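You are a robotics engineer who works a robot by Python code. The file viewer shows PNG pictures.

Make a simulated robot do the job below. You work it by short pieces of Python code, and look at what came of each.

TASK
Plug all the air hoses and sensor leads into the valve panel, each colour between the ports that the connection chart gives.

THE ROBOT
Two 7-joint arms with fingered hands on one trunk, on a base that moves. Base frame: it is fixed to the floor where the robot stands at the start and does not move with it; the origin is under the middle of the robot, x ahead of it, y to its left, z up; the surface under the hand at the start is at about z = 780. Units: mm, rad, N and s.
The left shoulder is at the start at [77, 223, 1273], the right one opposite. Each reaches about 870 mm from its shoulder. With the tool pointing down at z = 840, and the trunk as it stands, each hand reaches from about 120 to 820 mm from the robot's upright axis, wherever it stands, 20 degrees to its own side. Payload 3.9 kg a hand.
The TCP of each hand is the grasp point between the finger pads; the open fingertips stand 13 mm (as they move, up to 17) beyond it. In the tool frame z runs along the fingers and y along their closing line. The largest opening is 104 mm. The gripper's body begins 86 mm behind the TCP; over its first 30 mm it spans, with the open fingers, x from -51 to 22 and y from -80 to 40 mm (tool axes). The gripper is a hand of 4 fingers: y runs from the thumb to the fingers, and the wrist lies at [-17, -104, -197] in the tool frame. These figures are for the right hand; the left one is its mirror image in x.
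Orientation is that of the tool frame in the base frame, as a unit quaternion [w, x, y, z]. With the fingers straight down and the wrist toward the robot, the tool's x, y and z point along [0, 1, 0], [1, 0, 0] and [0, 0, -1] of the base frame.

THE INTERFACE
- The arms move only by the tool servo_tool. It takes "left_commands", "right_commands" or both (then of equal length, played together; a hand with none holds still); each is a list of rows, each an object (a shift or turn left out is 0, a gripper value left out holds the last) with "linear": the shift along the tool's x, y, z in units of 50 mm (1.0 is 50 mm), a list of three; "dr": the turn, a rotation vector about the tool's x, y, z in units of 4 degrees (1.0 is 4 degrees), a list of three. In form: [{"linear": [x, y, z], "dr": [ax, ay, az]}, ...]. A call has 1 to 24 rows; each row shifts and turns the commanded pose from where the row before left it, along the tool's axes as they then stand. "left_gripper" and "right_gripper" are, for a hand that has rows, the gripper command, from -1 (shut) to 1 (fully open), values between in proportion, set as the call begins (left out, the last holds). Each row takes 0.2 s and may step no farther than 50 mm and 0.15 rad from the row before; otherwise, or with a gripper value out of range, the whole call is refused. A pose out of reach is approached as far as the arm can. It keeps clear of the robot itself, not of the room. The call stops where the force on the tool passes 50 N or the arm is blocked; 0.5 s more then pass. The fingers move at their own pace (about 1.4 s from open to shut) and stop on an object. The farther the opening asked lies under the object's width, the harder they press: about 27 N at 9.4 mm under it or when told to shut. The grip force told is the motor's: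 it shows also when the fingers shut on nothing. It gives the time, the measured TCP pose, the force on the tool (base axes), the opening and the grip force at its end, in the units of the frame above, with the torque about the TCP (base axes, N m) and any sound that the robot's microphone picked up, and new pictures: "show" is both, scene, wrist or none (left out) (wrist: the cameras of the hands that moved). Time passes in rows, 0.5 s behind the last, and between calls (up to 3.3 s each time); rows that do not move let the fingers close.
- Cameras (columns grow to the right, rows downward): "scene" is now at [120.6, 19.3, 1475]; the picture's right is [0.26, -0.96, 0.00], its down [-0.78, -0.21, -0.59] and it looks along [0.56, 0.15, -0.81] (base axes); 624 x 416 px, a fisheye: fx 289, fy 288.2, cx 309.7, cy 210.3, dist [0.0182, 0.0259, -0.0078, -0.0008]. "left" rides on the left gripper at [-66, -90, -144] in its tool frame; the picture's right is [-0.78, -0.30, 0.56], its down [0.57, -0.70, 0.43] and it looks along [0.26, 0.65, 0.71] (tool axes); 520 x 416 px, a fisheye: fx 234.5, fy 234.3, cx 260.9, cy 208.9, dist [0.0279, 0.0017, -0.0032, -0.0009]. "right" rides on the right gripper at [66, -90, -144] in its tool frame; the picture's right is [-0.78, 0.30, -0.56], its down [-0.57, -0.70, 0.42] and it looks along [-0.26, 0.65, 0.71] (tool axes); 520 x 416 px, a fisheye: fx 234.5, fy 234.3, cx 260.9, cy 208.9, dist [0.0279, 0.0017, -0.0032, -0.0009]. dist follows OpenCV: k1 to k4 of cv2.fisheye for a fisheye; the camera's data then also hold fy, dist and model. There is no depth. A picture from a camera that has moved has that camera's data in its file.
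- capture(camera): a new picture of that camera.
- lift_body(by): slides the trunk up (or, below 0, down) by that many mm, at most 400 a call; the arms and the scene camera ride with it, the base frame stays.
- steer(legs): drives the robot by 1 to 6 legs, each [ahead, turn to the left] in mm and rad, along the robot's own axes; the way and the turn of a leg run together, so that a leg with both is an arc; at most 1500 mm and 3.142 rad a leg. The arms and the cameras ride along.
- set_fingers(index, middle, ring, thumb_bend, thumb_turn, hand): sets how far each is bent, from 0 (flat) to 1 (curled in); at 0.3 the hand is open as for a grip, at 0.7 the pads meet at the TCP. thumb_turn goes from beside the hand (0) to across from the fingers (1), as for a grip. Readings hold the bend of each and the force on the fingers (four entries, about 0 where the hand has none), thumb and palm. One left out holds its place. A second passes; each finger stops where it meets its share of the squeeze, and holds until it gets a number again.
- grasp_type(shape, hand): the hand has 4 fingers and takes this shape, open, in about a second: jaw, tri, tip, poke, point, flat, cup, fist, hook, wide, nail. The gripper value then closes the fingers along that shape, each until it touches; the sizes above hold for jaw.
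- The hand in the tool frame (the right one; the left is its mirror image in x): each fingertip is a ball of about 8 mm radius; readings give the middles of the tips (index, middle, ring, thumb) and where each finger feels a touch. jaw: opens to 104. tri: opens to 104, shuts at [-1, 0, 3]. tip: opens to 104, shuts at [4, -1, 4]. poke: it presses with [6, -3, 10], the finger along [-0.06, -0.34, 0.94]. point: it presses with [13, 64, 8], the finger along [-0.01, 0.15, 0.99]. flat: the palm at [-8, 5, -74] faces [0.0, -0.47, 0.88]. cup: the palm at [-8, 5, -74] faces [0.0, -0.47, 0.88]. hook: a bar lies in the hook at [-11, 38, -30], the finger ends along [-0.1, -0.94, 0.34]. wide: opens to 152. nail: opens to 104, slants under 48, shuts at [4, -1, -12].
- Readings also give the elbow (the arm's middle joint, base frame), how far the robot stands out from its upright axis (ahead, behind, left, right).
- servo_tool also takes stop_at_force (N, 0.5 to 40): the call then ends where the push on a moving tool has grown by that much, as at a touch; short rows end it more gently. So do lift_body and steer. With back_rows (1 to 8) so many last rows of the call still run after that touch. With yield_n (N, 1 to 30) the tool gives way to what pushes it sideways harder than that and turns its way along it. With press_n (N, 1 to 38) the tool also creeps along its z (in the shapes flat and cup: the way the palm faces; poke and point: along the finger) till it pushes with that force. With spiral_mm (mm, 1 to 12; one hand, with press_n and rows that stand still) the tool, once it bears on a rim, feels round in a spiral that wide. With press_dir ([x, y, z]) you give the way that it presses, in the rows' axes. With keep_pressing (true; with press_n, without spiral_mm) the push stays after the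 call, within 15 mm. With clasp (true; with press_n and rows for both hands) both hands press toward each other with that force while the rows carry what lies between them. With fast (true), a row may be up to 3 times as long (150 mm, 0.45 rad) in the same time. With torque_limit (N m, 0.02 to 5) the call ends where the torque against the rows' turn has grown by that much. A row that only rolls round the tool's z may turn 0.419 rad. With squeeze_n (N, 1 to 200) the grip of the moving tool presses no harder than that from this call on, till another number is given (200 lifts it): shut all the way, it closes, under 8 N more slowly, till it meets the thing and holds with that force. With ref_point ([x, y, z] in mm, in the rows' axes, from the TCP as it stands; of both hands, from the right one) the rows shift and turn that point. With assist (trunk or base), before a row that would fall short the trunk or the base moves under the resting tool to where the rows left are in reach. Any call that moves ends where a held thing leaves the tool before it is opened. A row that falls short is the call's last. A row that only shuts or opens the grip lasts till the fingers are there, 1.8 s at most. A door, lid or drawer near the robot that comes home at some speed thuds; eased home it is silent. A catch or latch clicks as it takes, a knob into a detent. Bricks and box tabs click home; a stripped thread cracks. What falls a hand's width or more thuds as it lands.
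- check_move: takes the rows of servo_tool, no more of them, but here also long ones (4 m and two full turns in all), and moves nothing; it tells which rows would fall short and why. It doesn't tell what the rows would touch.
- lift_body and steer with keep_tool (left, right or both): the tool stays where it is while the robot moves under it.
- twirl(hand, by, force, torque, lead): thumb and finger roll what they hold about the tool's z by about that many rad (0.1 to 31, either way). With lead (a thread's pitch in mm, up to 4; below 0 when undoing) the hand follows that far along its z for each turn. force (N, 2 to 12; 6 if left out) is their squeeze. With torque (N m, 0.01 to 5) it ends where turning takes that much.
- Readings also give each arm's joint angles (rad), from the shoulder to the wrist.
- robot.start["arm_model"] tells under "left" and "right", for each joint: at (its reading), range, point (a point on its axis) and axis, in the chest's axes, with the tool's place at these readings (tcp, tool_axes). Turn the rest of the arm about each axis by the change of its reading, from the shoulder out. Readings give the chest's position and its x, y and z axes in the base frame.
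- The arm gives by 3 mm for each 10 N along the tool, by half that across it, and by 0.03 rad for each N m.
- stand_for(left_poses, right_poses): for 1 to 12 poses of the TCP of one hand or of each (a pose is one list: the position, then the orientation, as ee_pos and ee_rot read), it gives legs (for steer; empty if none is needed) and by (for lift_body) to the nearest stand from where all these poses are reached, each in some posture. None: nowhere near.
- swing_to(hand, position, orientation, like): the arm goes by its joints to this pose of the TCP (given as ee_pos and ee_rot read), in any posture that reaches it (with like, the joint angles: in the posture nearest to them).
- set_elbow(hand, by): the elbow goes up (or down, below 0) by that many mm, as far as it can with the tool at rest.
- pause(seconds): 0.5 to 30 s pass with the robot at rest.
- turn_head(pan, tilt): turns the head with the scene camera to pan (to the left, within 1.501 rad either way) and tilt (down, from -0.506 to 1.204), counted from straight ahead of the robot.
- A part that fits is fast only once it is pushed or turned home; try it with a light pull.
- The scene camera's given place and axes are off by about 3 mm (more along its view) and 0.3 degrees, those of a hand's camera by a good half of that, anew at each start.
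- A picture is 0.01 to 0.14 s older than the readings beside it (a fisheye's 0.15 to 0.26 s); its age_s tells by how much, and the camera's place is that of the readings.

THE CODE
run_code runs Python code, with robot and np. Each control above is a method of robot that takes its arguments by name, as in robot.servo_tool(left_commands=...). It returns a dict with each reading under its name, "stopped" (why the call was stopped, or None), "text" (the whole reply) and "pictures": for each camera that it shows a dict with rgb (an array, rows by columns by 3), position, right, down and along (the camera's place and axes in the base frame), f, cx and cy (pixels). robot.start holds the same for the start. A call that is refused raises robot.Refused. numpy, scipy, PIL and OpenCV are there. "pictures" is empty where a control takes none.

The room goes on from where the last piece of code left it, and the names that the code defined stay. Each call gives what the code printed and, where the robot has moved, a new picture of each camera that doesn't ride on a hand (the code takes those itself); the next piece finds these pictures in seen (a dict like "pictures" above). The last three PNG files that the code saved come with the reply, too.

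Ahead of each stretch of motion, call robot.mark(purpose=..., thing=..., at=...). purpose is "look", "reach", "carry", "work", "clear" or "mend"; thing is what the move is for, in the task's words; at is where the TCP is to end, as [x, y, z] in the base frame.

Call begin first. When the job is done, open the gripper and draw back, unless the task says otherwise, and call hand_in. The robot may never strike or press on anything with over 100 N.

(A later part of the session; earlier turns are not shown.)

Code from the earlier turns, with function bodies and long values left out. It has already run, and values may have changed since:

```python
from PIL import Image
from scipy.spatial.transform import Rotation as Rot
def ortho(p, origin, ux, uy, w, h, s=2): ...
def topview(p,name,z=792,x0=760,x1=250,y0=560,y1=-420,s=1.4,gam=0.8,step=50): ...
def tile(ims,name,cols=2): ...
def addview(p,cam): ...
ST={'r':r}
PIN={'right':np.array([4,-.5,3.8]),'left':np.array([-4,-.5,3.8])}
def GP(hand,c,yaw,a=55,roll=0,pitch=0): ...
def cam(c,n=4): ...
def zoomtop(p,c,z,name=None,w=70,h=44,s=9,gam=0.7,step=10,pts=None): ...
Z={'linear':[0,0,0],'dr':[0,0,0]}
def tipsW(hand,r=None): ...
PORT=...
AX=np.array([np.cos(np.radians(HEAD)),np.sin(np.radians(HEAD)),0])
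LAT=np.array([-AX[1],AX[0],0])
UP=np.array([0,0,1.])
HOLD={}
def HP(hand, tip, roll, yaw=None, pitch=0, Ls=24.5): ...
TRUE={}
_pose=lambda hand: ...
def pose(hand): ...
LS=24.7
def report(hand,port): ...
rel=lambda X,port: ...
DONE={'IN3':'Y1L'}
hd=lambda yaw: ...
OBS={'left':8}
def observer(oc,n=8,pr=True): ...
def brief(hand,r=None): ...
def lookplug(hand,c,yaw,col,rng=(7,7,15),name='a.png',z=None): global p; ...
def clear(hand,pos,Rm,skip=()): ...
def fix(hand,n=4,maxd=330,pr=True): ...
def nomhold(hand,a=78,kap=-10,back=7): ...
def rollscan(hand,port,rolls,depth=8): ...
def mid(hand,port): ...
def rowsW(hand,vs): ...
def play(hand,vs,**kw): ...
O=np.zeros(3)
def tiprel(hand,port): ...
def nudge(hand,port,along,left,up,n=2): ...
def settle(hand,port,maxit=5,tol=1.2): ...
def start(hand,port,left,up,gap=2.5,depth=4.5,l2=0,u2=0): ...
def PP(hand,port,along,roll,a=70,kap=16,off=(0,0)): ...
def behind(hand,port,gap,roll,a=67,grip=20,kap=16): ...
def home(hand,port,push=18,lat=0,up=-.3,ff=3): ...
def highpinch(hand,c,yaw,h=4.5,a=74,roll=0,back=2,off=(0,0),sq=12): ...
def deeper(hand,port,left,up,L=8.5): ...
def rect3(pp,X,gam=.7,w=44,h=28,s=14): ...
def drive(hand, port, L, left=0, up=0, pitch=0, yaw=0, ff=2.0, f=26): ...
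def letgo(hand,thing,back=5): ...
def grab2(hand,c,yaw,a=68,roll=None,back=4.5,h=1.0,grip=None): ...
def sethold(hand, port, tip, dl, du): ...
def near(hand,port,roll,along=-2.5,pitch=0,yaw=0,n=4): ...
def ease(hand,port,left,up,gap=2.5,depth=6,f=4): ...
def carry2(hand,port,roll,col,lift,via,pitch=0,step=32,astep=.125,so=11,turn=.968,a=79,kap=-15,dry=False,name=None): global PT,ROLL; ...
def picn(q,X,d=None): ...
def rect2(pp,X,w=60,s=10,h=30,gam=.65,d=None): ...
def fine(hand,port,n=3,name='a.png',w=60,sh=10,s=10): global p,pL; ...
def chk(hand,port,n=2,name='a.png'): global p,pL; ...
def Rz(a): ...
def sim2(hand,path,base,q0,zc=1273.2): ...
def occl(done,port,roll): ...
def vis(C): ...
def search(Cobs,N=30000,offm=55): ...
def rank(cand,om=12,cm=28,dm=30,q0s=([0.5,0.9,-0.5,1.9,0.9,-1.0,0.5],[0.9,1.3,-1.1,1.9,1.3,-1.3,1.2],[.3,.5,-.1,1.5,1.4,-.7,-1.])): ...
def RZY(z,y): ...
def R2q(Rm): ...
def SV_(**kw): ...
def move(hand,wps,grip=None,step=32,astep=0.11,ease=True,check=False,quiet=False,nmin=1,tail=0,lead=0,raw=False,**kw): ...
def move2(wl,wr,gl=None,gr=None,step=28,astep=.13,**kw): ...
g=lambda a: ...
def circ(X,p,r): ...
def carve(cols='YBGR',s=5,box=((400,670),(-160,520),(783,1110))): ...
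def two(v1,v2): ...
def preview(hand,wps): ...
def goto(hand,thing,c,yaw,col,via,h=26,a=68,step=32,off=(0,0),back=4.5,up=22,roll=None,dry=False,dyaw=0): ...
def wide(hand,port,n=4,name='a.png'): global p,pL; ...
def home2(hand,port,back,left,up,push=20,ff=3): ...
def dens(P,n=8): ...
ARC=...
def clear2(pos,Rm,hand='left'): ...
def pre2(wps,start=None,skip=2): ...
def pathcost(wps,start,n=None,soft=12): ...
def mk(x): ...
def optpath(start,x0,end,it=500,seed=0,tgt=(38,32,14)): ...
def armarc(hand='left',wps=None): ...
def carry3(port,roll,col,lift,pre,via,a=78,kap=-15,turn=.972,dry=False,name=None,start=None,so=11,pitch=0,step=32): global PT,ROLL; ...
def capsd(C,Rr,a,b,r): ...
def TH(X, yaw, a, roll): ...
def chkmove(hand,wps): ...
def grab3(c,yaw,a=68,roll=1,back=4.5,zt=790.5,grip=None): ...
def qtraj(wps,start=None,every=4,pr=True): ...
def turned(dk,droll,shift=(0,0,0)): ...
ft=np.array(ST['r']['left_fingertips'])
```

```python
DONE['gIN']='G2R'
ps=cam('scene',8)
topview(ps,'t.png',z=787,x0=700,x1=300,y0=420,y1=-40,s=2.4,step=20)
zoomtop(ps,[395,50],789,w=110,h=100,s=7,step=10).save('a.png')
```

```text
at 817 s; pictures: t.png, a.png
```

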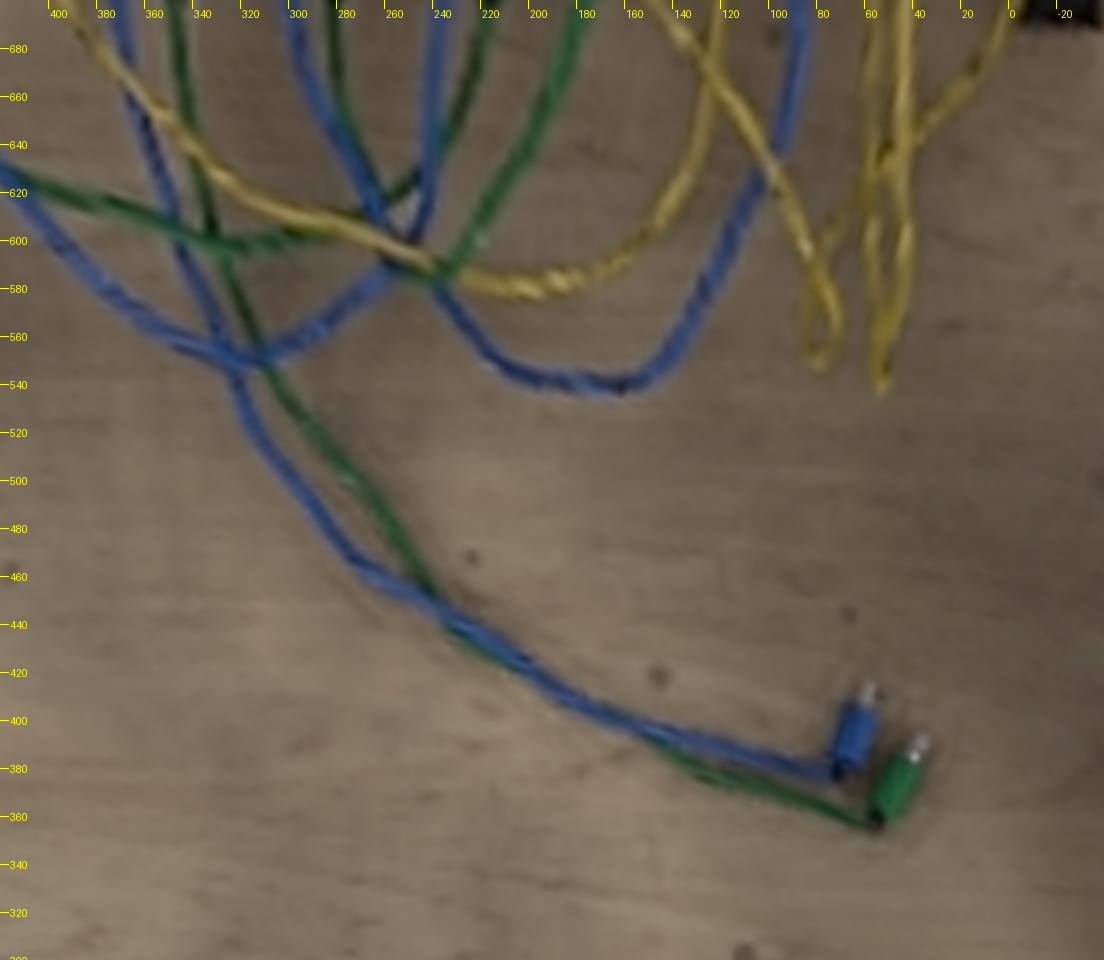

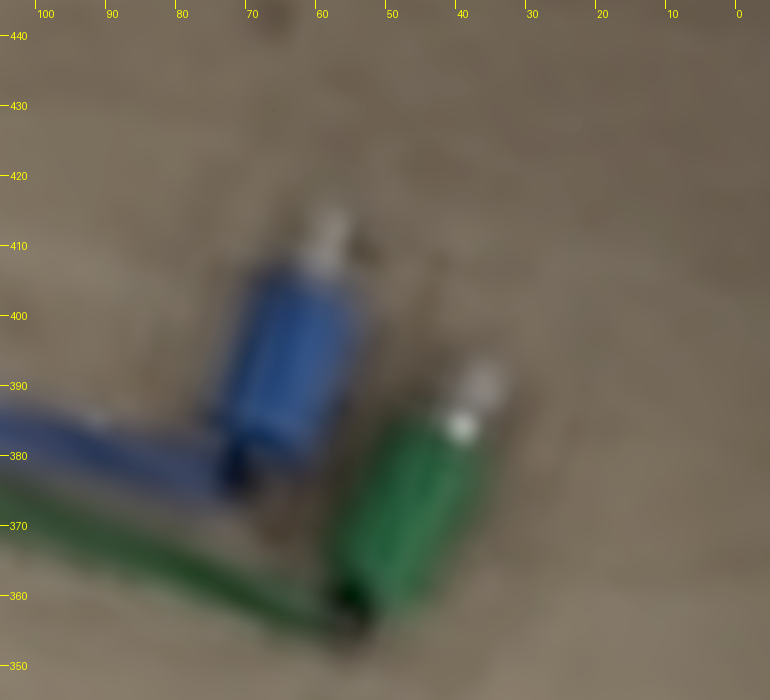

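```python
ARC['gIN']=dens([(646,71,1077),(595,95,1060),(555,140,1000),(535,185,910),(545,225,835)])
cB1=np.array([393,64,789.]); yB1=-21
p0,R0=pose('left')
Rb1=Rot.from_rotvec(R0[:,2]*np.radians(12)).as_matrix()@R0
Wr=[(p0-22*AX-24*R0[:,2],Rb1),GP('left',[565,100,1118],-22,68,-38),GP('left',[450,100,1020],-30,68,-18),GP('left',[402,75,880],-30,68,-5)]
for yw in (-30,-22):
    T=GP('left',cB1+[0,0,26],yw,68,-2); o=pre2(Wr+[T]); print(qtraj(Wr+[T,GP('left',cB1+[0,0,3],yw,68,-2)],pr=False))
qtraj(Wr+[T],every=3); chkmove('left',Wr+[T])
nomhold('left',76,-15,4); rollscan('left','fOUT',[-10,-20,-30,-40,-55,-70],depth=13)
```

```text
{'right': (65, 'tIP'), 'chart': (27, 'cam'), 'gS': (71, 'ttip'), 'gOUT': (81, 'iDIP'), 'cS': (107, 'iPIP'), 'cOUT': (174, 'iPIP'), 'fS': (51, 'iPIP'), 'cIN': (193, 'iMCP'), 'gIN': (8, 'itip')} (27.0, 'cam', 'chart')
  sim: maxerr 0.000 minchart 59 endchart 59 margin 0.03 q [ 0.48  0.44 -1.55  1.87  0.03 -1.86  2.97] elb [ 231.  353. 1041.] wrist [284.  13. 989.]
(array([ 4.53587690e-01,  4.23505997e-01, -1.54971958e+00,  1.78890010e+00,
       -2.90242725e-03, -1.80372578e+00,  2.97197000e+00]), np.float64(9.259292450327667e-05))
{'right': (65, 'tIP'), 'chart': (28, 'cam'), 'gS': (71, 'ttip'), 'gOUT': (82, 'iDIP'), 'cS': (107, 'iPIP'), 'cOUT': (174, 'iPIP'), 'fS': (51, 'iPIP'), 'cIN': (193, 'iMCP'), 'gIN': (8, 'itip')} (28.0, 'cam', 'chart')
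  sim: maxerr 0.000 minchart 44 endchart 44 margin 0.03 q [ 0.37  0.36 -1.44  1.8  -0.04 -1.93  2.97] elb [ 204.  333. 1022.] wrist [292.  -2. 989.]
(array([ 0.34799136,  0.33810235, -1.43631022,  1.71942922, -0.06909955,
       -1.867345  ,  2.97197   ]), np.float64(9.449064423496262e-05))
[ 645.   61. 1075.] 0.000 [ 0.8   0.33 -0.41  1.65  0.94 -1.85  2.97] [ 327.  314. 1111.]
[ 607.   81. 1092.] 0.000 [ 0.73  0.43 -0.45  1.88  0.91 -1.91  2.85] [ 311.  346. 1104.]
[ 572.   92. 1106.] 0.000 [ 0.79  0.57 -0.54  2.    1.01 -1.98  2.74] [ 318.  377. 1131.]
[ 529.   95. 1095.] 0.000 [ 0.8   0.69 -0.68  2.18  1.03 -1.98  2.78] [ 313.  406. 1148.]
[ 481.   97. 1052.] 0.000 [ 0.74  0.75 -0.86  2.34  0.87 -1.98  2.84] [ 296.  421. 1140.]
[ 446.   97. 1003.] 0.000 [ 0.71  0.77 -1.09  2.4   0.66 -1.97  2.89] [ 285.  425. 1131.]
[424.  91. 951.] 0.000 [ 0.69  0.73 -1.3   2.35  0.47 -1.96  2.96] [ 281.  415. 1116.]
[407.  80. 895.] 0.000 [ 0.61  0.61 -1.44  2.2   0.25 -1.96  2.97] [ 264.  391. 1082.]
[397.  70. 838.] 0.000 [ 0.48  0.47 -1.47  1.98  0.07 -1.95  2.97] [ 233.  360. 1045.]
[393.  65. 802.] 0.000 [ 0.37  0.36 -1.44  1.8  -0.04 -1.93  2.97] [ 204.  333. 1022.]
every row is in reach
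fOUT -10 [(1.0, 'tMCP', 'fSplug'), (4.5, 'tMCP', 'fShose'), (19.0, 'iDIP', 'fcyl')] err 0.000 chart 247 margin 0.33
fOUT -20 [(7.9, 'tMCP', 'fSplug'), (11.8, 'tMCP', 'fShose'), (15.6, 'rMCP', 'cShose')] err 0.000 chart 275 margin 0.41
fOUT -30 [(12.7, 'palm', 'cShose'), (14.6, 'iMCP', 'cSplug'), (16.5, 'tMCP', 'fSplug')] err 0.000 chart 281 margin 0.50
fOUT -40 [(0.6, 'palm', 'cShose'), (6.4, 'palm', 'cSplug'), (16.6, 'iDIP', 'fcyl')] err 0.000 chart 281 margin 0.58
fOUT -55 [(-8.3, 'palm', 'cShose'), (3.1, 'palm', 'cSplug'), (16.1, 'iDIP', 'fcyl')] err 0.000 chart 282 margin 0.67
fOUT -70 [(-21.2, 'palm2', 'cShose'), (-1.5, 'flange', 'cINhose'), (7.9, 'palm2', 'cSplug')] err 0.000 chart 283 margin 0.73
at 817 s; pictures: scene
```

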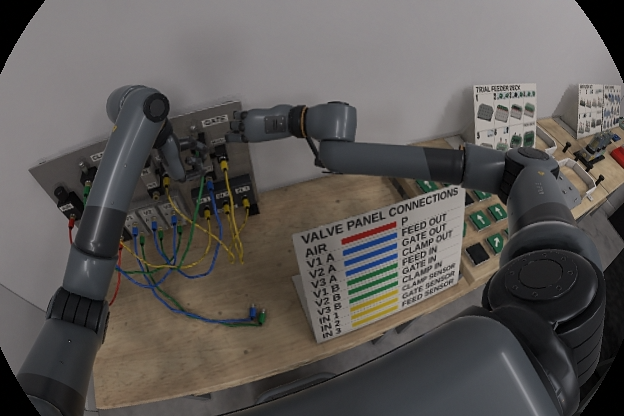

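```python
Wr=[(p0-22*AX-24*R0[:,2],Rb1),GP('left',[565,100,1120],-30,70,-42),GP('left',[455,105,1020],-48,70,-24),GP('left',[408,78,885],-42,72,-6)]
T=GP('left',cB1+6*hd(yB1)+[0,0,28],-29,73,-1)
o=pre2(Wr+[T]); qtraj(Wr+[T],every=6)
ST['rel']=letgo('left','green hose at GATE IN',back=6.5)
robot.mark(purpose='reach',thing='blue hose of V1 A, free plug',at=[392,66,779])
r=move('left',Wr+[T],step=32,astep=.13)
p=fix('left',5,pr=False)
zoomtop(p,[390,55],789,w=110,h=100,s=7,step=10).save('a.png'); P_,R_=pose('left'); ft=np.array(ST['r']['left_fingertips']); print([(P_+R_@ft[k]).round(1) for k in (0,3)],p['position'])
```

```text
{'right': (65, 'tIP'), 'chart': (22, 'cam'), 'gS': (72, 'ttip'), 'gOUT': (72, 'iDIP'), 'cS': (97, 'iPIP'), 'cOUT': (168, 'iPIP'), 'fS': (51, 'iPIP'), 'cIN': (191, 'iMCP'), 'gIN': (8, 'itip')} (21.9, 'cam', 'chart')
  sim: maxerr 0.000 minchart 40 endchart 40 margin 0.03 q [ 0.49  0.39 -1.5   1.82  0.1  -1.93  2.91] elb [ 235.  338. 1039.] wrist [302.  -1. 995.]
[ 644.   61. 1075.] 0.000 [ 0.8   0.32 -0.41  1.65  0.94 -1.85  2.97] [ 326.  314. 1111.]
[ 580.   89. 1106.] 0.000 [ 0.76  0.5  -0.46  1.93  1.03 -1.98  2.64] [ 317.  364. 1121.]
[ 500.  100. 1071.] 0.000 [ 0.68  0.7  -0.64  2.24  1.   -1.95  2.48] [ 289.  416. 1126.]
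[434.  99. 970.] 0.000 [ 0.55  0.78 -1.05  2.38  0.54 -1.85  2.5 ] [ 250.  437. 1107.]
[404.  76. 859.] 0.000 [ 0.54  0.58 -1.45  2.09  0.13 -1.88  2.74] [ 246.  385. 1065.]
[398.  63. 804.] 0.000 [ 0.49  0.39 -1.5   1.82  0.1  -1.93  2.91] [ 235.  338. 1039.]
t 818.4 pinch [655.4, 64.3, 1082.0] F [-3.73, 1.09, -0.93] tips [-8.4, 22.3, -12.9] [-0.8, -23.3, -12.9] ff [0.0, 0.0, 0.0, 0.0, 0.0, 0.0] q [0.83, 0.33, -0.43, 1.6, 0.98, -1.82, 3.0] elb [337.0, 314.0, 1120.0]
   > stops so far: 1
t 823.0 pinch [397.8, 60.6, 813.3] F [-0.1, -1.1, 0.1] tips [-8.4, 20.2, -12.2] [-0.2, -22.4, -13.1] ff [0.1, 0.0, 0.0, 0.0, 0.0, 0.1] q [0.42, 0.37, -1.44, 1.83, 0.01, -1.95, 2.84] elb [219.0, 336.0, 1021.0]
   > stops so far: 1
   err [-0.7 -1.3 -3.7] [-0.2 -0.3  0.2]
true-reading [-0.   2.2  0.9] [0.2  0.1  0.02]
[array([407.5,  83. , 813.4]), array([387.2,  44.8, 815.2])] [395.53604684 -14.94775442 963.00685252]
at 823 s; pictures: scene, a.png
```

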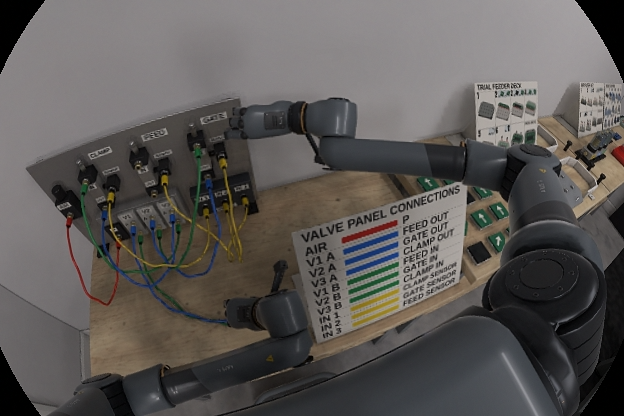

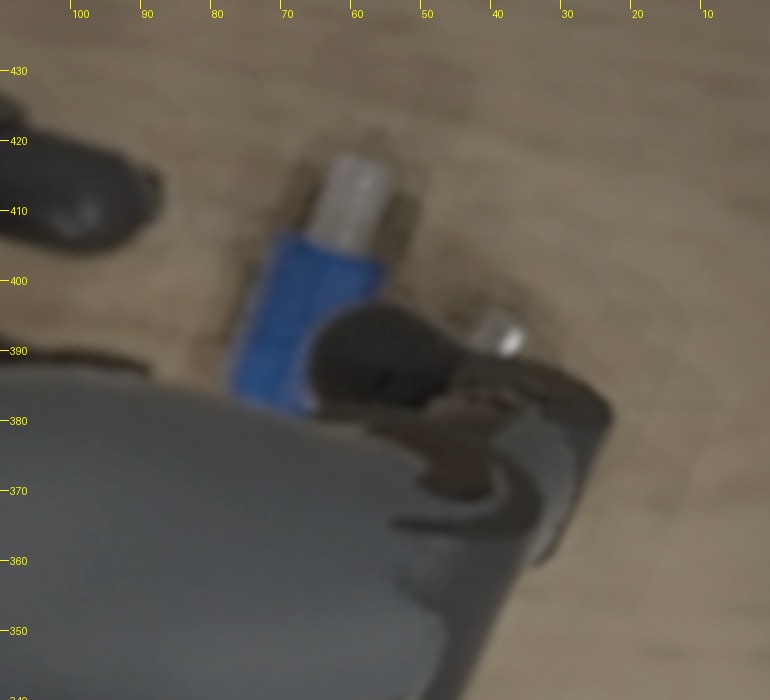

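```python
cB1=np.array([393.2,66.1,789.]); yB1=-18.5
X=cB1+6.5*hd(yB1)
W=[GP('left',X+[0,0,16],-25,70,-6),GP('left',X+[0,0,5.7],-25,70,-6)]
qtraj(W,every=9); print(clear2(*W[-1])['chart'])
r=move('left',W,grip=19,lead=1,step=5,astep=.05,ease=False,raw=True,tail=2); print([t.round(1) for t in tipsW('left')])
if not r['stopped']:
    r=SV_(left_commands=[Z]*3,left_gripper=-1,squeeze_n=14); brief('left'); print(r['left_grip_width'])
p=fix('left',3,pr=False)
zoomtop(p,[390,55],789,w=110,h=100,s=7,step=10).save('a.png')
```

```text
[398.  64. 796.] 0.000 [ 0.39  0.4  -1.41  1.85  0.01 -1.89  2.89] [ 211.  343. 1019.]
[398.  64. 781.] 0.000 [ 0.37  0.4  -1.41  1.81  0.   -1.84  2.91] [ 207.  344. 1017.]
(37, 'wrist')
t 825.4 pinch [398.9, 61.8, 796.3] F [-0.08, -0.23, 0.4] tips [-9.8, 15.8, -12.2] [-0.4, -18.8, -13.3] ff [0.0, 0.0, 0.1, 0.0, 0.1, 0.1] q [0.26, 0.34, -1.32, 1.79, -0.13, -1.83, 2.8] elb [174.0, 332.0, 1000.0]
   > stops so far: 1
   err [-0.5 -2.3  1.6] [-0.2  0.  -0.2]
[array([407.6,  77.9, 794.6]), array([390.4,  46.7, 798.8])]
t 827.0 pinch [398.8, 61.9, 796.7] F [0.05, 0.34, 0.71] tips [-7.6, 10.3, -11.2] [0.0, -13.3, -12.3] ff [6.7, 0.0, 0.0, 0.0, 6.4, 0.0] q [0.26, 0.34, -1.32, 1.79, -0.13, -1.83, 2.8] elb [174.0, 332.0, 1000.0]
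   > left_touch: [[-3.1, 5.5, -4.5], -, -, [-2.1, -8.6, -4.9]]
   > stops so far: 1
8.0
true-reading [-1.   1.6 -1.1] [ 0.06  0.04 -0.  ]
at 827 s; pictures: scene, a.png
```

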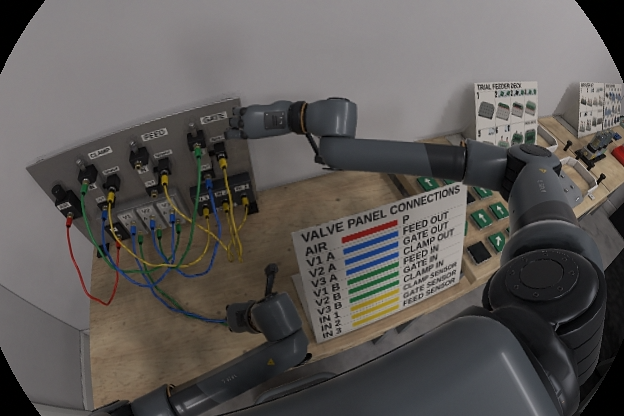

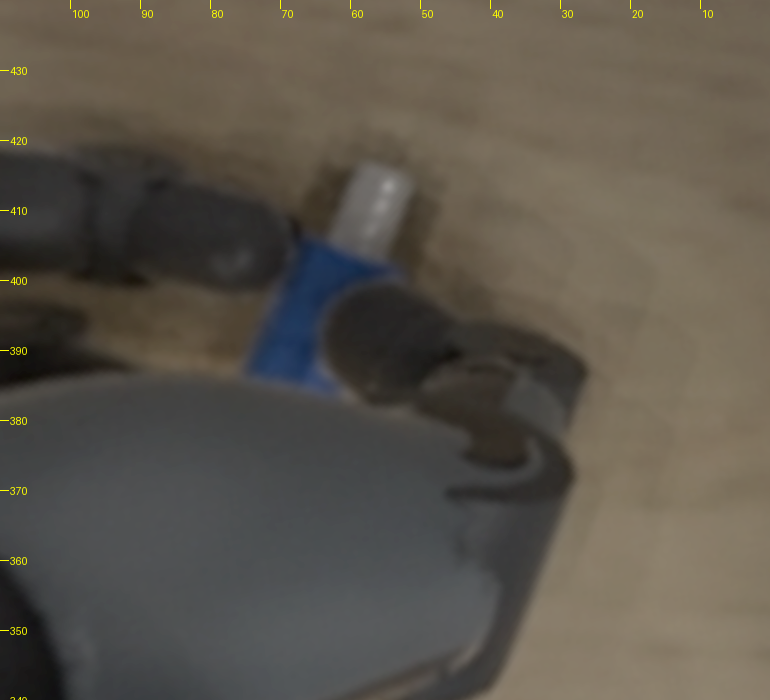

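```python
robot.mark(purpose='carry',thing='blue plug of V1 A, to a free spot for a deeper grip',at=[459,27,783])
W=[GP('left',[405,61,802],-27,70,-6),GP('left',[435,47,803],-55,70,-5),GP('left',[459,27,797],-82,69,-3)]
o=pre2(W,skip=0)
r=move('left',W,step=16,astep=.125,raw=True)
if not r['stopped']:
    robot.mark(purpose='reach',thing='blue hose of V1 A, free plug',at=[458,36,779])
    r=move('left',[GP('left',[458,31,801],-82,68,0)],grip=22,lead=2,step=8,raw=True,tail=1,quiet=True)
c,yaw=lookplug('left',np.array([458,34,789.]),-78,'B',rng=(9,9,18))
```

```text
{'right': (197, 'cam'), 'chart': (32, 'cam'), 'gS': (-6, 'iMCP'), 'gOUT': (22, 'rMCP'), 'cS': (73, 'rMCP'), 'cOUT': (156, 'rMCP'), 'fS': (8, 'iprox'), 'cIN': (228, 'rMCP'), 'gIN': (107, 'rMCP')} (32.1, 'cam', 'chart')
  sim: maxerr 0.000 minchart 42 endchart 88 margin 0.18 q [ 0.55  0.63 -1.47  1.83 -0.03 -1.16  2.16] elb [ 250.  398. 1065.] wrist [355.  79. 974.]
t 829.7 pinch [458.4, 29.6, 796.8] F [-0.2, -0.4, 0.4] tips [-7.6, 10.3, -11.2] [0.2, -15.1, -13.2] ff [5.7, 0.0, 0.1, 0.0, 6.1, 0.1] q [0.43, 0.59, -1.36, 1.82, -0.07, -1.17, 2.04] elb [223.0, 394.0, 1045.0]
   > left_touch: [[-3.8, 6.2, -4.2], -, -, [-1.2, -8.7, -5.1]]
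   > stops so far: 1
   err [-0.6  2.6 -0.2] [0.1 0.2 0.1]
true-reading [-0.2  1.6 -1. ] [0.01 0.1  0.09]
plug [452.1  32.  789. ] yaw -79.9 score 27.1 [ 0.7 -6.2 -1.9]
at 832 s; pictures: scene, a.png
```

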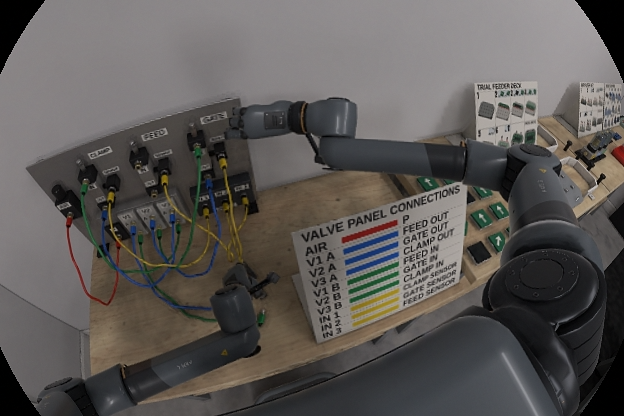

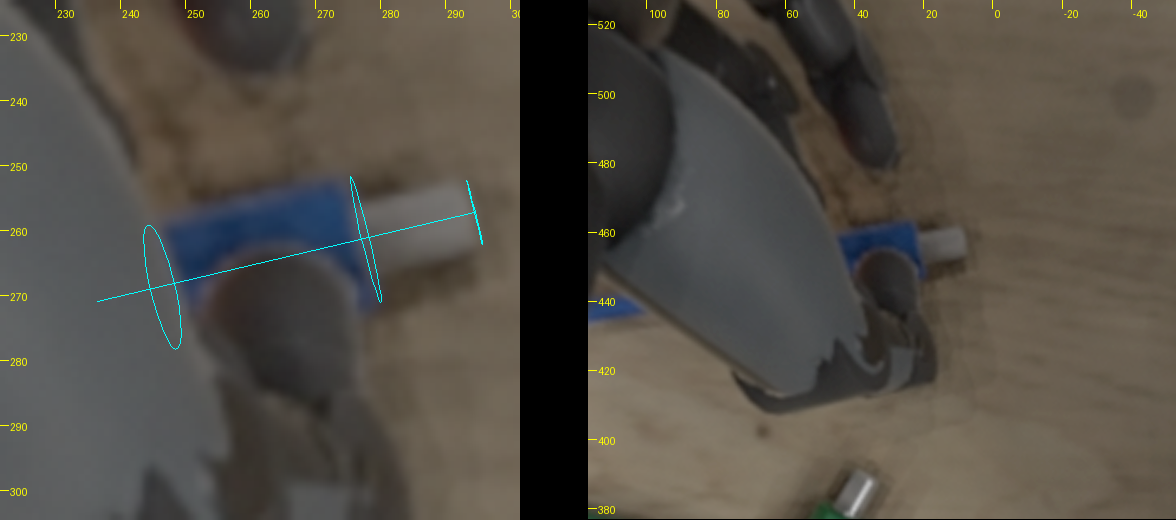

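```python
pr=observer('right',6)
tile([rect2(pr,PORT['fOUT'],70,7,h=60,gam=.55),rect2(pr,PORT['fIN'],70,7,h=60,gam=.55)],'b.png')
g(pr['rgb']).crop((100,20,300,200)).resize((900,810),Image.LANCZOS).save('a.png')
```

```text
observer shift [ 0.41 -0.48]
at 832 s; pictures: b.png, a.png
```

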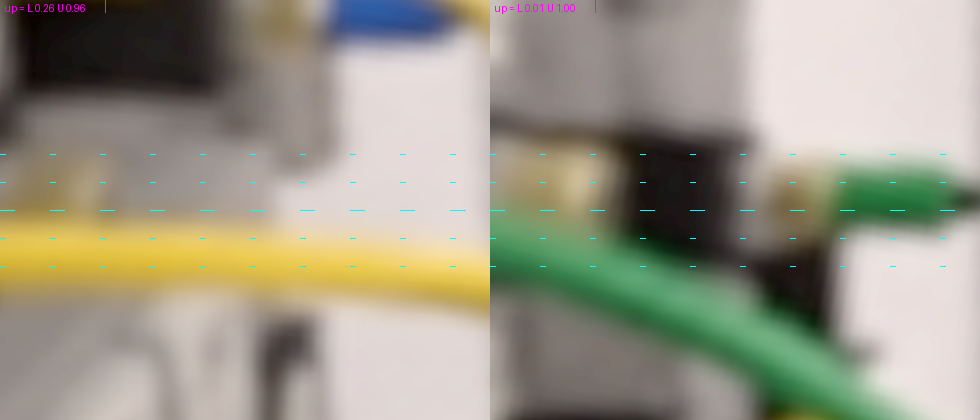

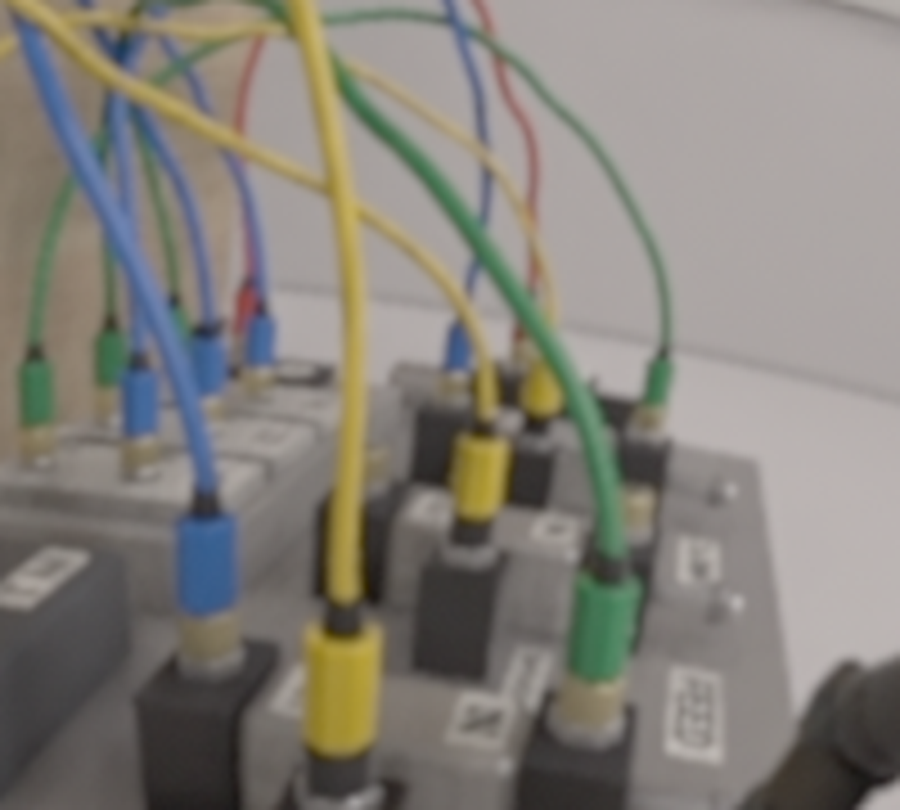

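```python
pre=[[438,75,860,-76,68,-6]]
via=[(-225,-30,-15,-52,-16),(-125,0,34,-18,-25),(-50,-1,7,-3,-28)]
cg=np.array([452.6,32,789.])
path=carry3('fOUT',-28,'B',(0,0,24),pre,via,a=77,kap=-18,dry=True,start=GP('left',cg+[-4,8,24],-80,68,1)); qtraj(path,GP('left',cg+[-4,8,24],-80,68,1),every=5)
ok=grab3(cg,-80,a=68,roll=1,back=4.5)
if ok:
    robot.mark(purpose='carry',thing='blue hose plug to FEED OUT',at=path[-1][0].round().tolist())
    r=SV_(left_commands=rowsW('left',[[-1,1,6],[-2,3,10],[-1,3,8]]),right_commands=rowsW('right',[[0,0,3]]*3)); brief('left')
    pR=fix('right',6,maxd=700); OBS['right']=addview(pR,'none')
    tile([rect2(pR,PORT['fOUT'],70,7,h=60,gam=.55),rect2(pR,PORT['fIN'],70,7,h=60,gam=.55)],'b.png')
```

```text
{'right': (186, 'cam'), 'chart': (65, 'cam'), 'gS': (27, 'iDIP'), 'gOUT': (22, 'iPIP'), 'cS': (-9, 'rMCP'), 'cOUT': (66, 'rMCP'), 'fS': (20, 'tIP'), 'cIN': (60, 'rMCP'), 'gIN': (41, 'tIP')} (15.5, 'mMCP', 'cShose')
  sim: maxerr 0.057 minchart 107 endchart 290 margin 0.03 q [ 0.63  0.84 -0.77  1.86  0.7  -1.5   2.31] elb [ 270.  447. 1127.] wrist [ 546.  233. 1166.]
[(11.4, 'rMCP', 'cShose'), (14.5, 'palm', 'cSplug'), (15.7, 'tMCP', 'fSplug')]
[448.  45. 806.] 0.000 [ 0.37  0.66 -1.35  1.93 -0.18 -1.22  2.09] [ 206.  411. 1048.]
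[437. 110. 875.] 0.000 [ 0.35  0.92 -1.18  2.27  0.11 -1.3   1.99] [ 192.  472. 1094.]
[437. 200. 933.] 0.000 [ 0.29  1.34 -0.94  2.48  0.46 -1.12  1.86] [ 160.  537. 1196.]
[473. 221. 982.] 0.000 [ 0.24  1.26 -0.64  2.46  0.7  -1.34  1.98] [ 160.  531. 1178.]
[562. 219. 985.] 0.000 [ 0.47  1.01 -0.69  2.18  0.73 -1.53  2.26] [ 224.  489. 1139.]
[637. 215. 963.] 0.000 [ 0.63  0.84 -0.77  1.86  0.7  -1.5   2.31] [ 270.  447. 1127.]
down: tips z [790.9, 791.4] F [0.01, 0.35, 0.16]
closed: w 6.9 [22.1, 0.0, 0.1, 0.0, 21.2, 0.0] [[-6.6, 4.3, -8.7], None, None, [-1.3, -10.7, -8.4]] F [-0.16, -0.16, 0.08] [790.8, 790.3]
t 835.1 pinch [448.8, 39.6, 816.2] F [0.1, -0.7, 0.3] tips [-8.1, 8.6, -11.9] [1.7, -15.5, -13.4] ff [22.7, 0.0, 0.0, 0.1, 21.1, 0.1] q [0.38, 0.64, -1.36, 1.91, -0.2, -1.2, 2.1] elb [208.0, 409.0, 1046.0]
   > left_touch: [[-5.4, 4.5, -7.3], -, -, [-0.5, -9.8, -9.0]]
   > stops so far: 1
['AIRl', 'IN1l', 'IN2l', 'IN3l', 'FEEDl', 'k1'] pnp n=6 [0.06 0.2  0.21] [-0.  -1.6  0.9] res [0.8 0.1 0.1 0.1 0.2 0.1]
true-reading [ 0.3  2.6 -1.2] [0.32 0.12 0.12]
at 835 s; pictures: scene, b.png
```

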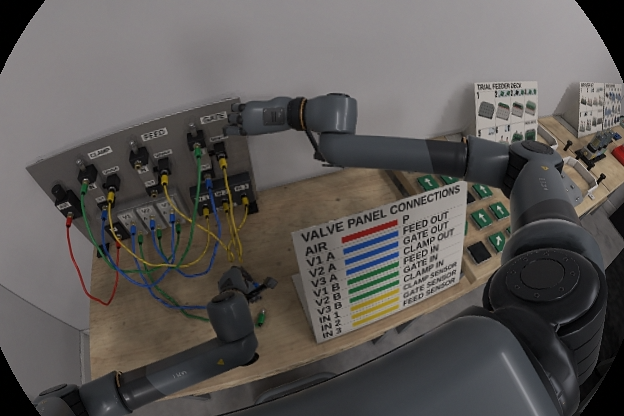

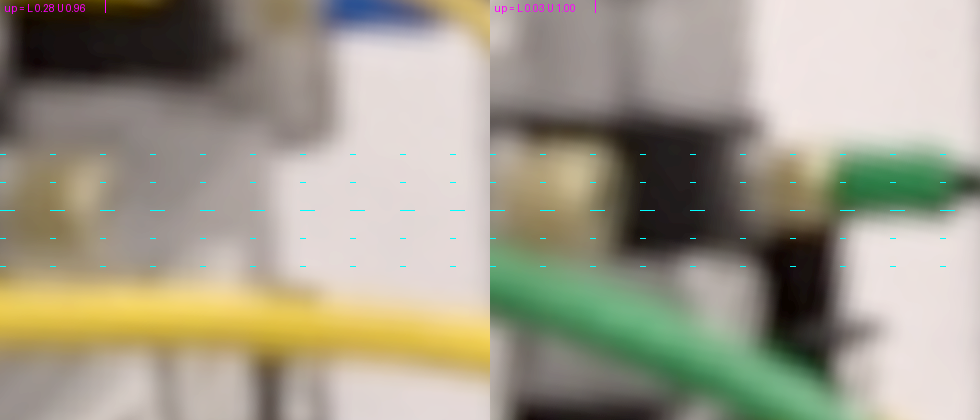

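```python
ARC['cS']=dens([(652,311,1030),(590,310,1005),(550,290,950),(535,240,895),(545,180,860)])
for kap in (-15,8):
    nomhold('left',73,kap,4)
    if kap>0: HOLD['left']=(np.array([-7,-3,-8.]),HOLD['left'][1])
    for roll in (-20,-28,-36):
        T=HP('left',PORT['fOUT']+13*AX,roll,Ls=LS); print(kap,roll,clear('left',*T,skip=['fOUT']),qtraj([path[1],path[2],T],pr=False))
for roll in (-20,-28,-36):
    T=PP('left','fOUT',-24,roll,a=67,kap=22); print('behind',roll,clear('left',*T,skip=['fOUT']),qtraj([path[1],path[2],T],pr=False))
p=fix('left',3,pr=False); P_,R_=pose('left'); X=P_+R_@PIN['left']; zoomtop(p,X,X[2]-3,w=80,h=80,s=7,step=10).save('a.png')
```

```text
-15 -20 [(8.6, 'tMCP', 'fSplug'), (12.0, 'tMCP', 'fShose'), (17.1, 'rMCP', 'cShose')] (array([ 0.74264628,  0.79466243, -0.88917895,  1.76133991,  0.60853336,
       -1.55486403,  2.40759765]), np.float64(1.1103022065644612e-06))
-15 -28 [(15.1, 'palm', 'cShose'), (15.2, 'tMCP', 'fSplug'), (15.3, 'iMCP', 'cSplug')] (array([ 0.68805032,  0.81970983, -0.81371788,  1.78030382,  0.6878386 ,
       -1.4637763 ,  2.39539109]), np.float64(8.976745168975302e-07))
-15 -36 [(5.4, 'palm', 'cShose'), (12.5, 'palm', 'cSplug'), (17.3, 'iDIP', 'fcyl')] (array([ 0.63361912,  0.83810267, -0.74106887,  1.78877135,  0.77488535,
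       -1.37189699,  2.37334146]), np.float64(8.077235972645274e-07))
8 -20 [(4.5, 'tMCP', 'fSplug'), (9.8, 'tMCP', 'fS'), (11.3, 'tIP', 'fcyl')] (array([ 0.87001175,  0.66068139, -0.88753044,  1.58302324,  0.73594161,
       -1.8093165 ,  2.66753929]), np.float64(3.081374113045196e-06))
8 -28 [(10.1, 'tIP', 'fcyl'), (12.8, 'tMCP', 'fSplug'), (13.8, 'tIP', 'fsens')] (array([ 0.82492151,  0.69829657, -0.8142107 ,  1.61527165,  0.81749129,
       -1.73331977,  2.65021606]), np.float64(2.367535135783174e-06))
8 -36 [(9.2, 'tIP', 'fcyl'), (13.0, 'iMCP', 'cSplug'), (14.3, 'tIP', 'fsens')] (array([ 0.78043377,  0.73276655, -0.74643303,  1.63531811,  0.90804971,
       -1.65283833,  2.62553684]), np.float64(1.7918396531606244e-06))
behind -20 [(2.2, 'tMCP', 'fSplug'), (8.5, 'tMCP', 'fShose'), (12.0, 'tMCP', 'fS')] (array([ 0.86062373,  0.59997414, -0.88851771,  1.56627808,  0.68823752,
       -1.90534636,  2.9263501 ]), np.float64(1.9359619711882755e-06))
behind -28 [(9.6, 'tMCP', 'fSplug'), (12.4, 'tIP', 'fcyl'), (15.4, 'tMCP', 'fShose')] (array([ 0.82102922,  0.64169604, -0.81785615,  1.60901337,  0.77228763,
       -1.83339169,  2.91561106]), np.float64(1.4124935964733121e-06))
behind -36 [(12.0, 'tIP', 'fcyl'), (17.5, 'tMCP', 'fSplug'), (18.8, 'tIP', 'fsens')] (array([ 0.7797093 ,  0.67965528, -0.74941691,  1.6392501 ,  0.86196669,
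       -1.75688722,  2.89662117]), np.float64(1.003895350531527e-06))
true-reading [-2.5  2.  -0.8] [-0.02  0.11 -0.08]
at 835 s; pictures: a.png
```

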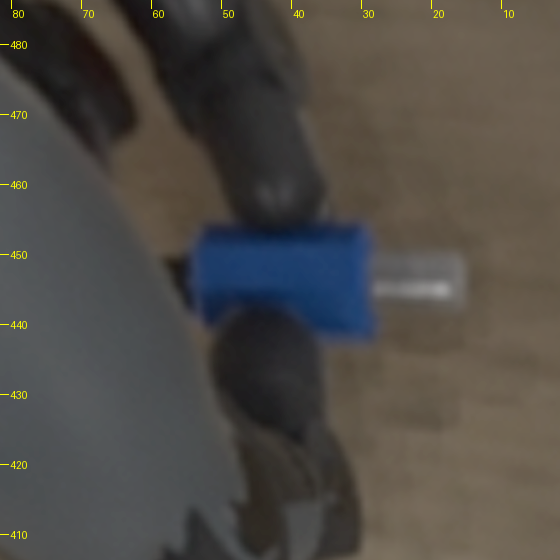

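```python
PT,ROLL='fOUT',-33
nomhold('left',71,20,0); HOLD['left']=(np.array([-5.5,-3.5,-8.]),HOLD['left'][1])
def VP(port,v): return HP('left',PORT[port]+np.array(v[:3],float),v[4],yaw=v[3],Ls=LS)
Wb=[GP('left',[438,80,865],-76,68,-8),VP('fOUT',(-222,-52,-12,-72,-26)),VP('fOUT',(-130,-10,30,-30,-31)),VP('fOUT',(-52,-2,7,-6,-33)),HP('left',PORT['fOUT']-13*AX,-33,Ls=LS)]
o=pre2(Wb); qtraj(Wb,every=4); chkmove('left',Wb)
```

```text
{'right': (162, 'wrist'), 'chart': (68, 'cam'), 'gS': (28, 'iDIP'), 'gOUT': (21, 'iPIP'), 'cS': (21, 'iMCP'), 'cOUT': (81, 'iPIP'), 'fS': (21, 'tIP'), 'cIN': (73, 'iMCP'), 'gIN': (41, 'iPIP')} (15.4, 'tIP', 'fShose')
  sim: maxerr 0.000 minchart 110 endchart 297 margin 0.09 q [ 0.76  0.67 -0.71  1.68  0.86 -1.84  2.83] elb [ 309.  403. 1125.] wrist [ 594.  206. 1188.]
[446.  47. 808.] 0.000 [ 0.37  0.66 -1.35  1.95 -0.18 -1.22  2.09] [ 205.  415. 1048.]
[437.  93. 865.] 0.000 [ 0.37  0.83 -1.19  2.21  0.14 -1.37  2.02] [ 202.  454. 1078.]
[442. 157. 925.] 0.000 [ 0.37  1.03 -0.95  2.39  0.5  -1.48  1.98] [ 196.  494. 1123.]
[453. 195. 966.] 0.000 [ 0.39  1.1  -0.75  2.42  0.79 -1.61  2.05] [ 199.  507. 1147.]
[492. 213. 993.] 0.000 [ 0.46  1.02 -0.65  2.33  0.9  -1.77  2.35] [ 220.  493. 1140.]
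[547. 216. 995.] 0.000 [ 0.57  0.88 -0.65  2.11  0.91 -1.88  2.64] [ 257.  460. 1127.]
[621. 213. 973.] 0.000 [ 0.71  0.71 -0.7   1.77  0.86 -1.85  2.83] [ 299.  413. 1122.]
[640. 213. 970.] 0.000 [ 0.76  0.67 -0.71  1.68  0.86 -1.84  2.83] [ 309.  403. 1125.]
every row is in reach
at 835 s; pictures: scene
```

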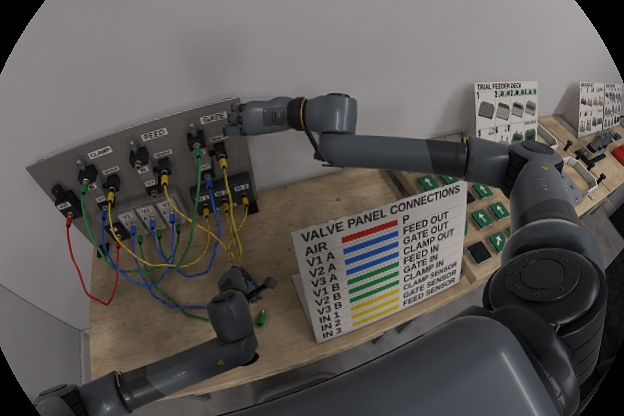

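```python
robot.mark(purpose='carry',thing='blue hose plug to FEED OUT',at=Wb[-1][0].round().tolist())
r=move('left',Wb,step=30,astep=.125,tail=1); wide('left','fOUT',n=3); report('left','fOUT')
```

```text
t 839.5 pinch [644.4, 217.8, 980.9] F [0.5, -0.4, -0.9] tips [-8.1, 8.6, -11.9] [-0.5, -13.7, -13.3] ff [25.1, 0.0, 0.0, 0.0, 23.5, 0.0] q [0.78, 0.66, -0.73, 1.65, 0.86, -1.83, 2.83] elb [311.0, 399.0, 1128.0]
   > left_touch: [[-7.0, 3.7, -8.8], -, -, [-1.9, -9.5, -9.0]]
   > stops so far: 1
   err [ 3.6 -1.1 -0.9] [ 0.7  0.2 -0. ]
true-reading [-0.5 -3.1 -1.6] [-0.2  -0.06 -0.22]
tip rel. mouth: along -9.8 left -4.3 up -2.5 | yaw -0.2 pitch -0.1
at 839 s; pictures: scene, a.png
```

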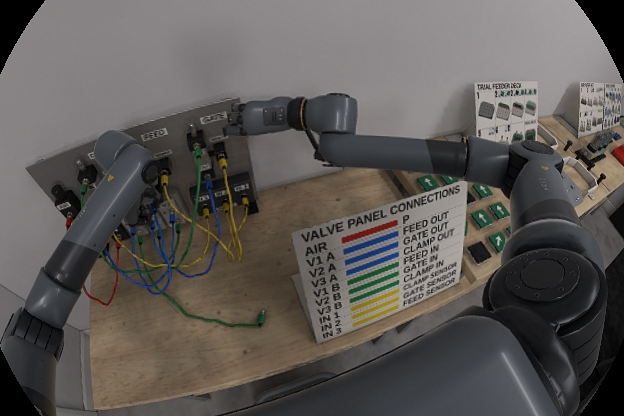

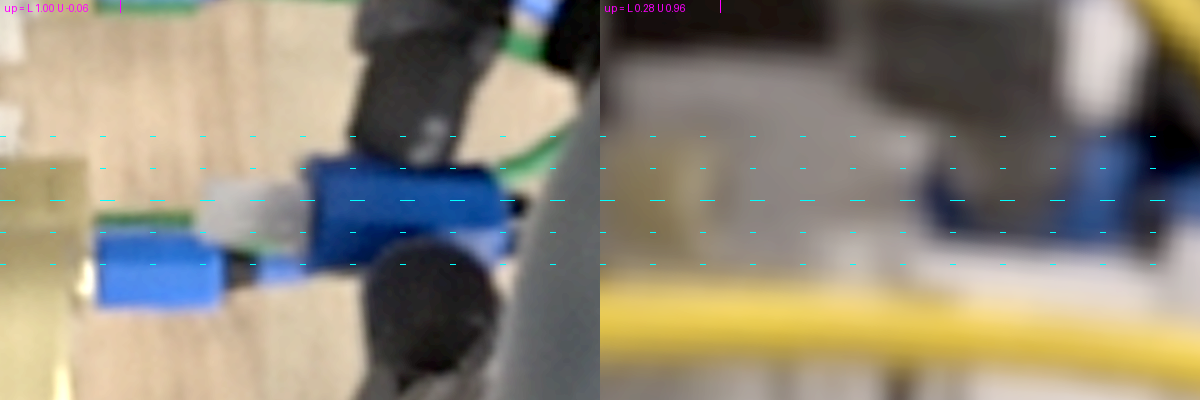

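```python
sethold('left','fOUT',(-14,1.0,1.3),2,0)
ROLL=-38
near('left','fOUT',-38,along=-5.5,pitch=0,n=4)
```

```text
hold c [ -4.1  -0.6 -14.3] a 72.1 kappa 17.9
[(-0.8, 'cam', 'plate'), (-0.4, 'tIP', 'fcyl'), (8.2, 'tIP', 'fsens')]
true-reading [-3.  -1.8 -0.2] [-0.17  0.06 -0.07]
tip rel. mouth: along -7.4 left 3.1 up 2.4 | yaw 0.1 pitch 0.1
pic up = left 0.98 up -0.17
pic up = left 0.28 up 0.96
F [0.4, -0.3, -0.3] mid [-27.9   2.8   2.3]
at 840 s; pictures: scene, a.png
```

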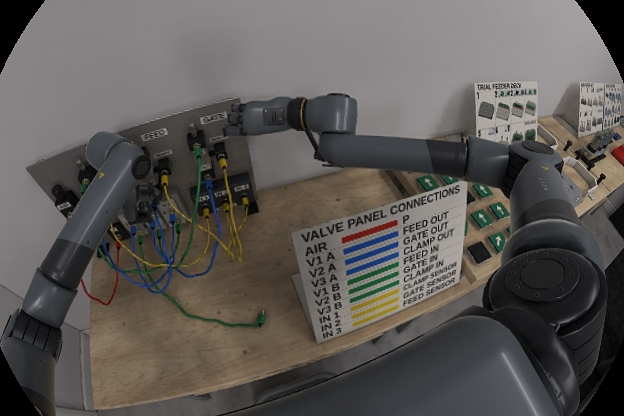

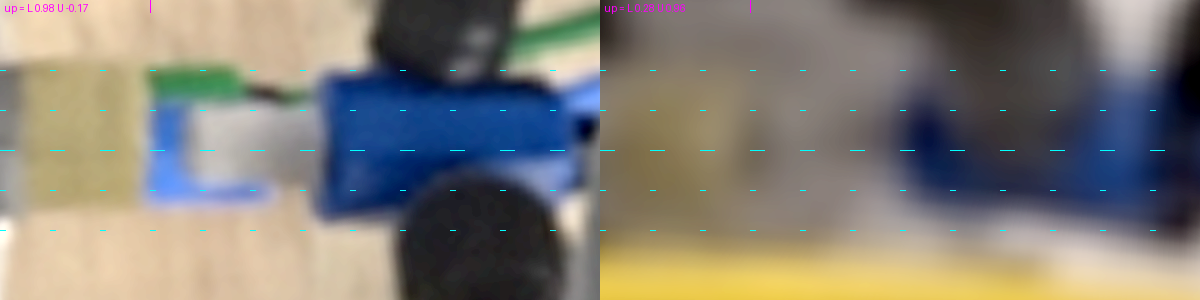

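```python
pL=observer('right',14)
X=PORT['fOUT']; n=picn(pL,X)
im=np.float32(ortho(pL,X+AX*15+n*15,-AX,-n,60,30,10))
L=im.mean(-1); a=np.clip((L-np.percentile(L[:230],3))/(np.percentile(L[:230],90)-np.percentile(L[:230],3)),0,1)
Yc=im[...,0]+im[...,1]-2*im[...,2]; b=np.clip((Yc+40)/110,0,1)
tile([Image.fromarray((a*255).astype(np.uint8)).convert('RGB'),Image.fromarray((b*255).astype(np.uint8)).convert('RGB')],'a.png')
for nm,x0,x1,A in (('fit',50,110,Yc),('pin',215,270,L),('pin2',180,215,L),('front',305,335,L),('rear',490,530,Yc)):
    print(nm,np.round(A[40:250:10,x0:x1].mean(1)).astype(int).tolist())
```

```text
observer shift [-0.08 -0.49]
fit [13, 17, 21, 27, 34, 39, 44, 47, 48, 48, 48, 47, 47, 46, 45, 42, 39, 37, 40, 45, 61]
pin [62, 62, 62, 62, 61, 61, 59, 56, 54, 52, 51, 53, 55, 59, 62, 64, 66, 67, 69, 72, 77]
pin2 [58, 57, 57, 57, 59, 60, 62, 62, 61, 59, 58, 57, 57, 59, 60, 61, 62, 62, 62, 62, 65]
front [44, 48, 49, 48, 44, 38, 32, 26, 22, 20, 20, 21, 24, 29, 32, 40, 49, 62, 75, 84, 92]
rear [4, -1, -10, -19, -31, -40, -48, -54, -58, -63, -67, -71, -72, -71, -68, -62, -54, -41, -26, -12, 4]
at 840 s; pictures: a.png
```

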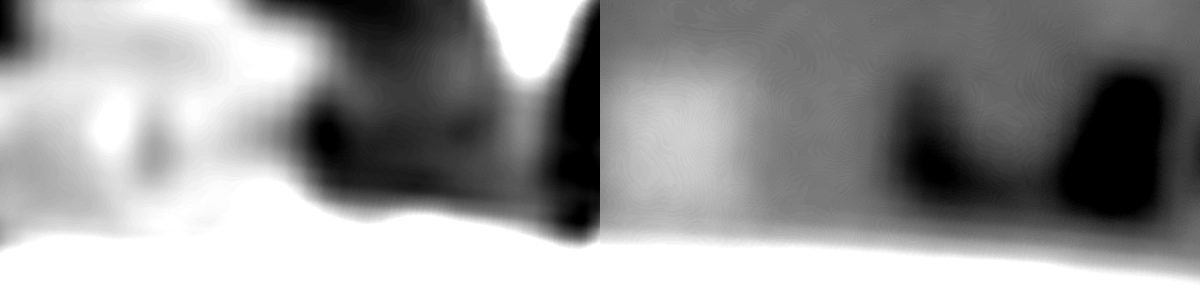

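```python
nudge('left','fOUT',2.3,0.6,-1.0,n=4)
```

```text
t 841.1 pinch [654.1, 218.2, 980.4] F [-0.2, -0.1, -0.9] tips [-8.1, 8.6, -11.9] [-0.5, -13.7, -13.3] ff [25.1, 0.1, 0.0, 0.0, 23.4, 0.0] q [0.75, 0.67, -0.67, 1.62, 0.91, -1.76, 2.75] elb [305.0, 403.0, 1129.0]
   > left_touch: [[-6.9, 3.8, -9.1], -, -, [-2.0, -9.5, -8.9]]
   > stops so far: 1
true-reading [-2.4  0.2  0.4] [-0.04  0.08  0.02]
tip rel. mouth: along -6.2 left 4.2 up 2.6 | yaw 0.1 pitch 0.1
pic up = left 0.98 up -0.18
pic up = left 0.28 up 0.96
F [-0.2, -0.1, -0.9] mid [-27.2   1.8   1.9]
at 841 s; pictures: scene, a.png
```

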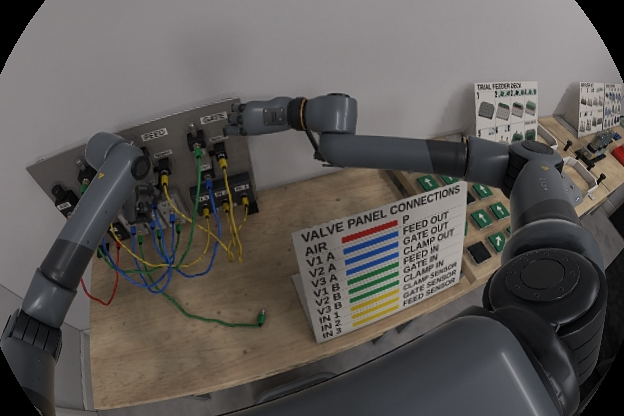

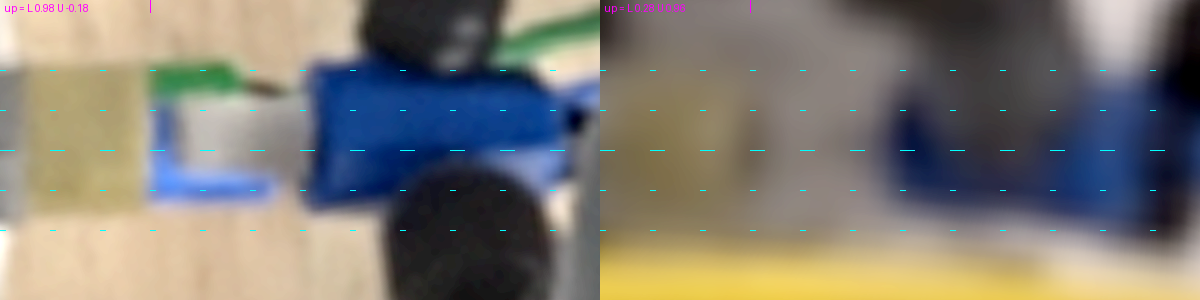

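```python
r=ease('left','fOUT',0,-0.4,gap=3,depth=4.5,f=4.5)
```

```text
t 842.4 pinch [660.7, 215.8, 980.0] F [-3.3, -0.5, -0.7] tips [-8.1, 8.6, -11.9] [-0.5, -13.7, -13.3] ff [25.2, 0.0, 0.0, 0.1, 23.5, 0.0] q [0.77, 0.66, -0.68, 1.59, 0.91, -1.75, 2.74] elb [313.0, 397.0, 1128.0]
   > left_touch: [[-6.8, 5.0, -9.1], -, -, [-1.9, -9.2, -8.7]]
   > stops so far: 1
true-reading [-1.2  2.2 -1.3] [-0.06  0.1  -0.03]
tip rel. mouth: along 1.5 left 4.0 up 0.5 | yaw 0.1 pitch 0.1
pic up = left 0.98 up -0.18
pic up = left 0.28 up 0.96
F [-3.3, -0.5, -0.7] mid [-20.6  -0.5   1.5]
at 842 s; pictures: scene, a.png
```

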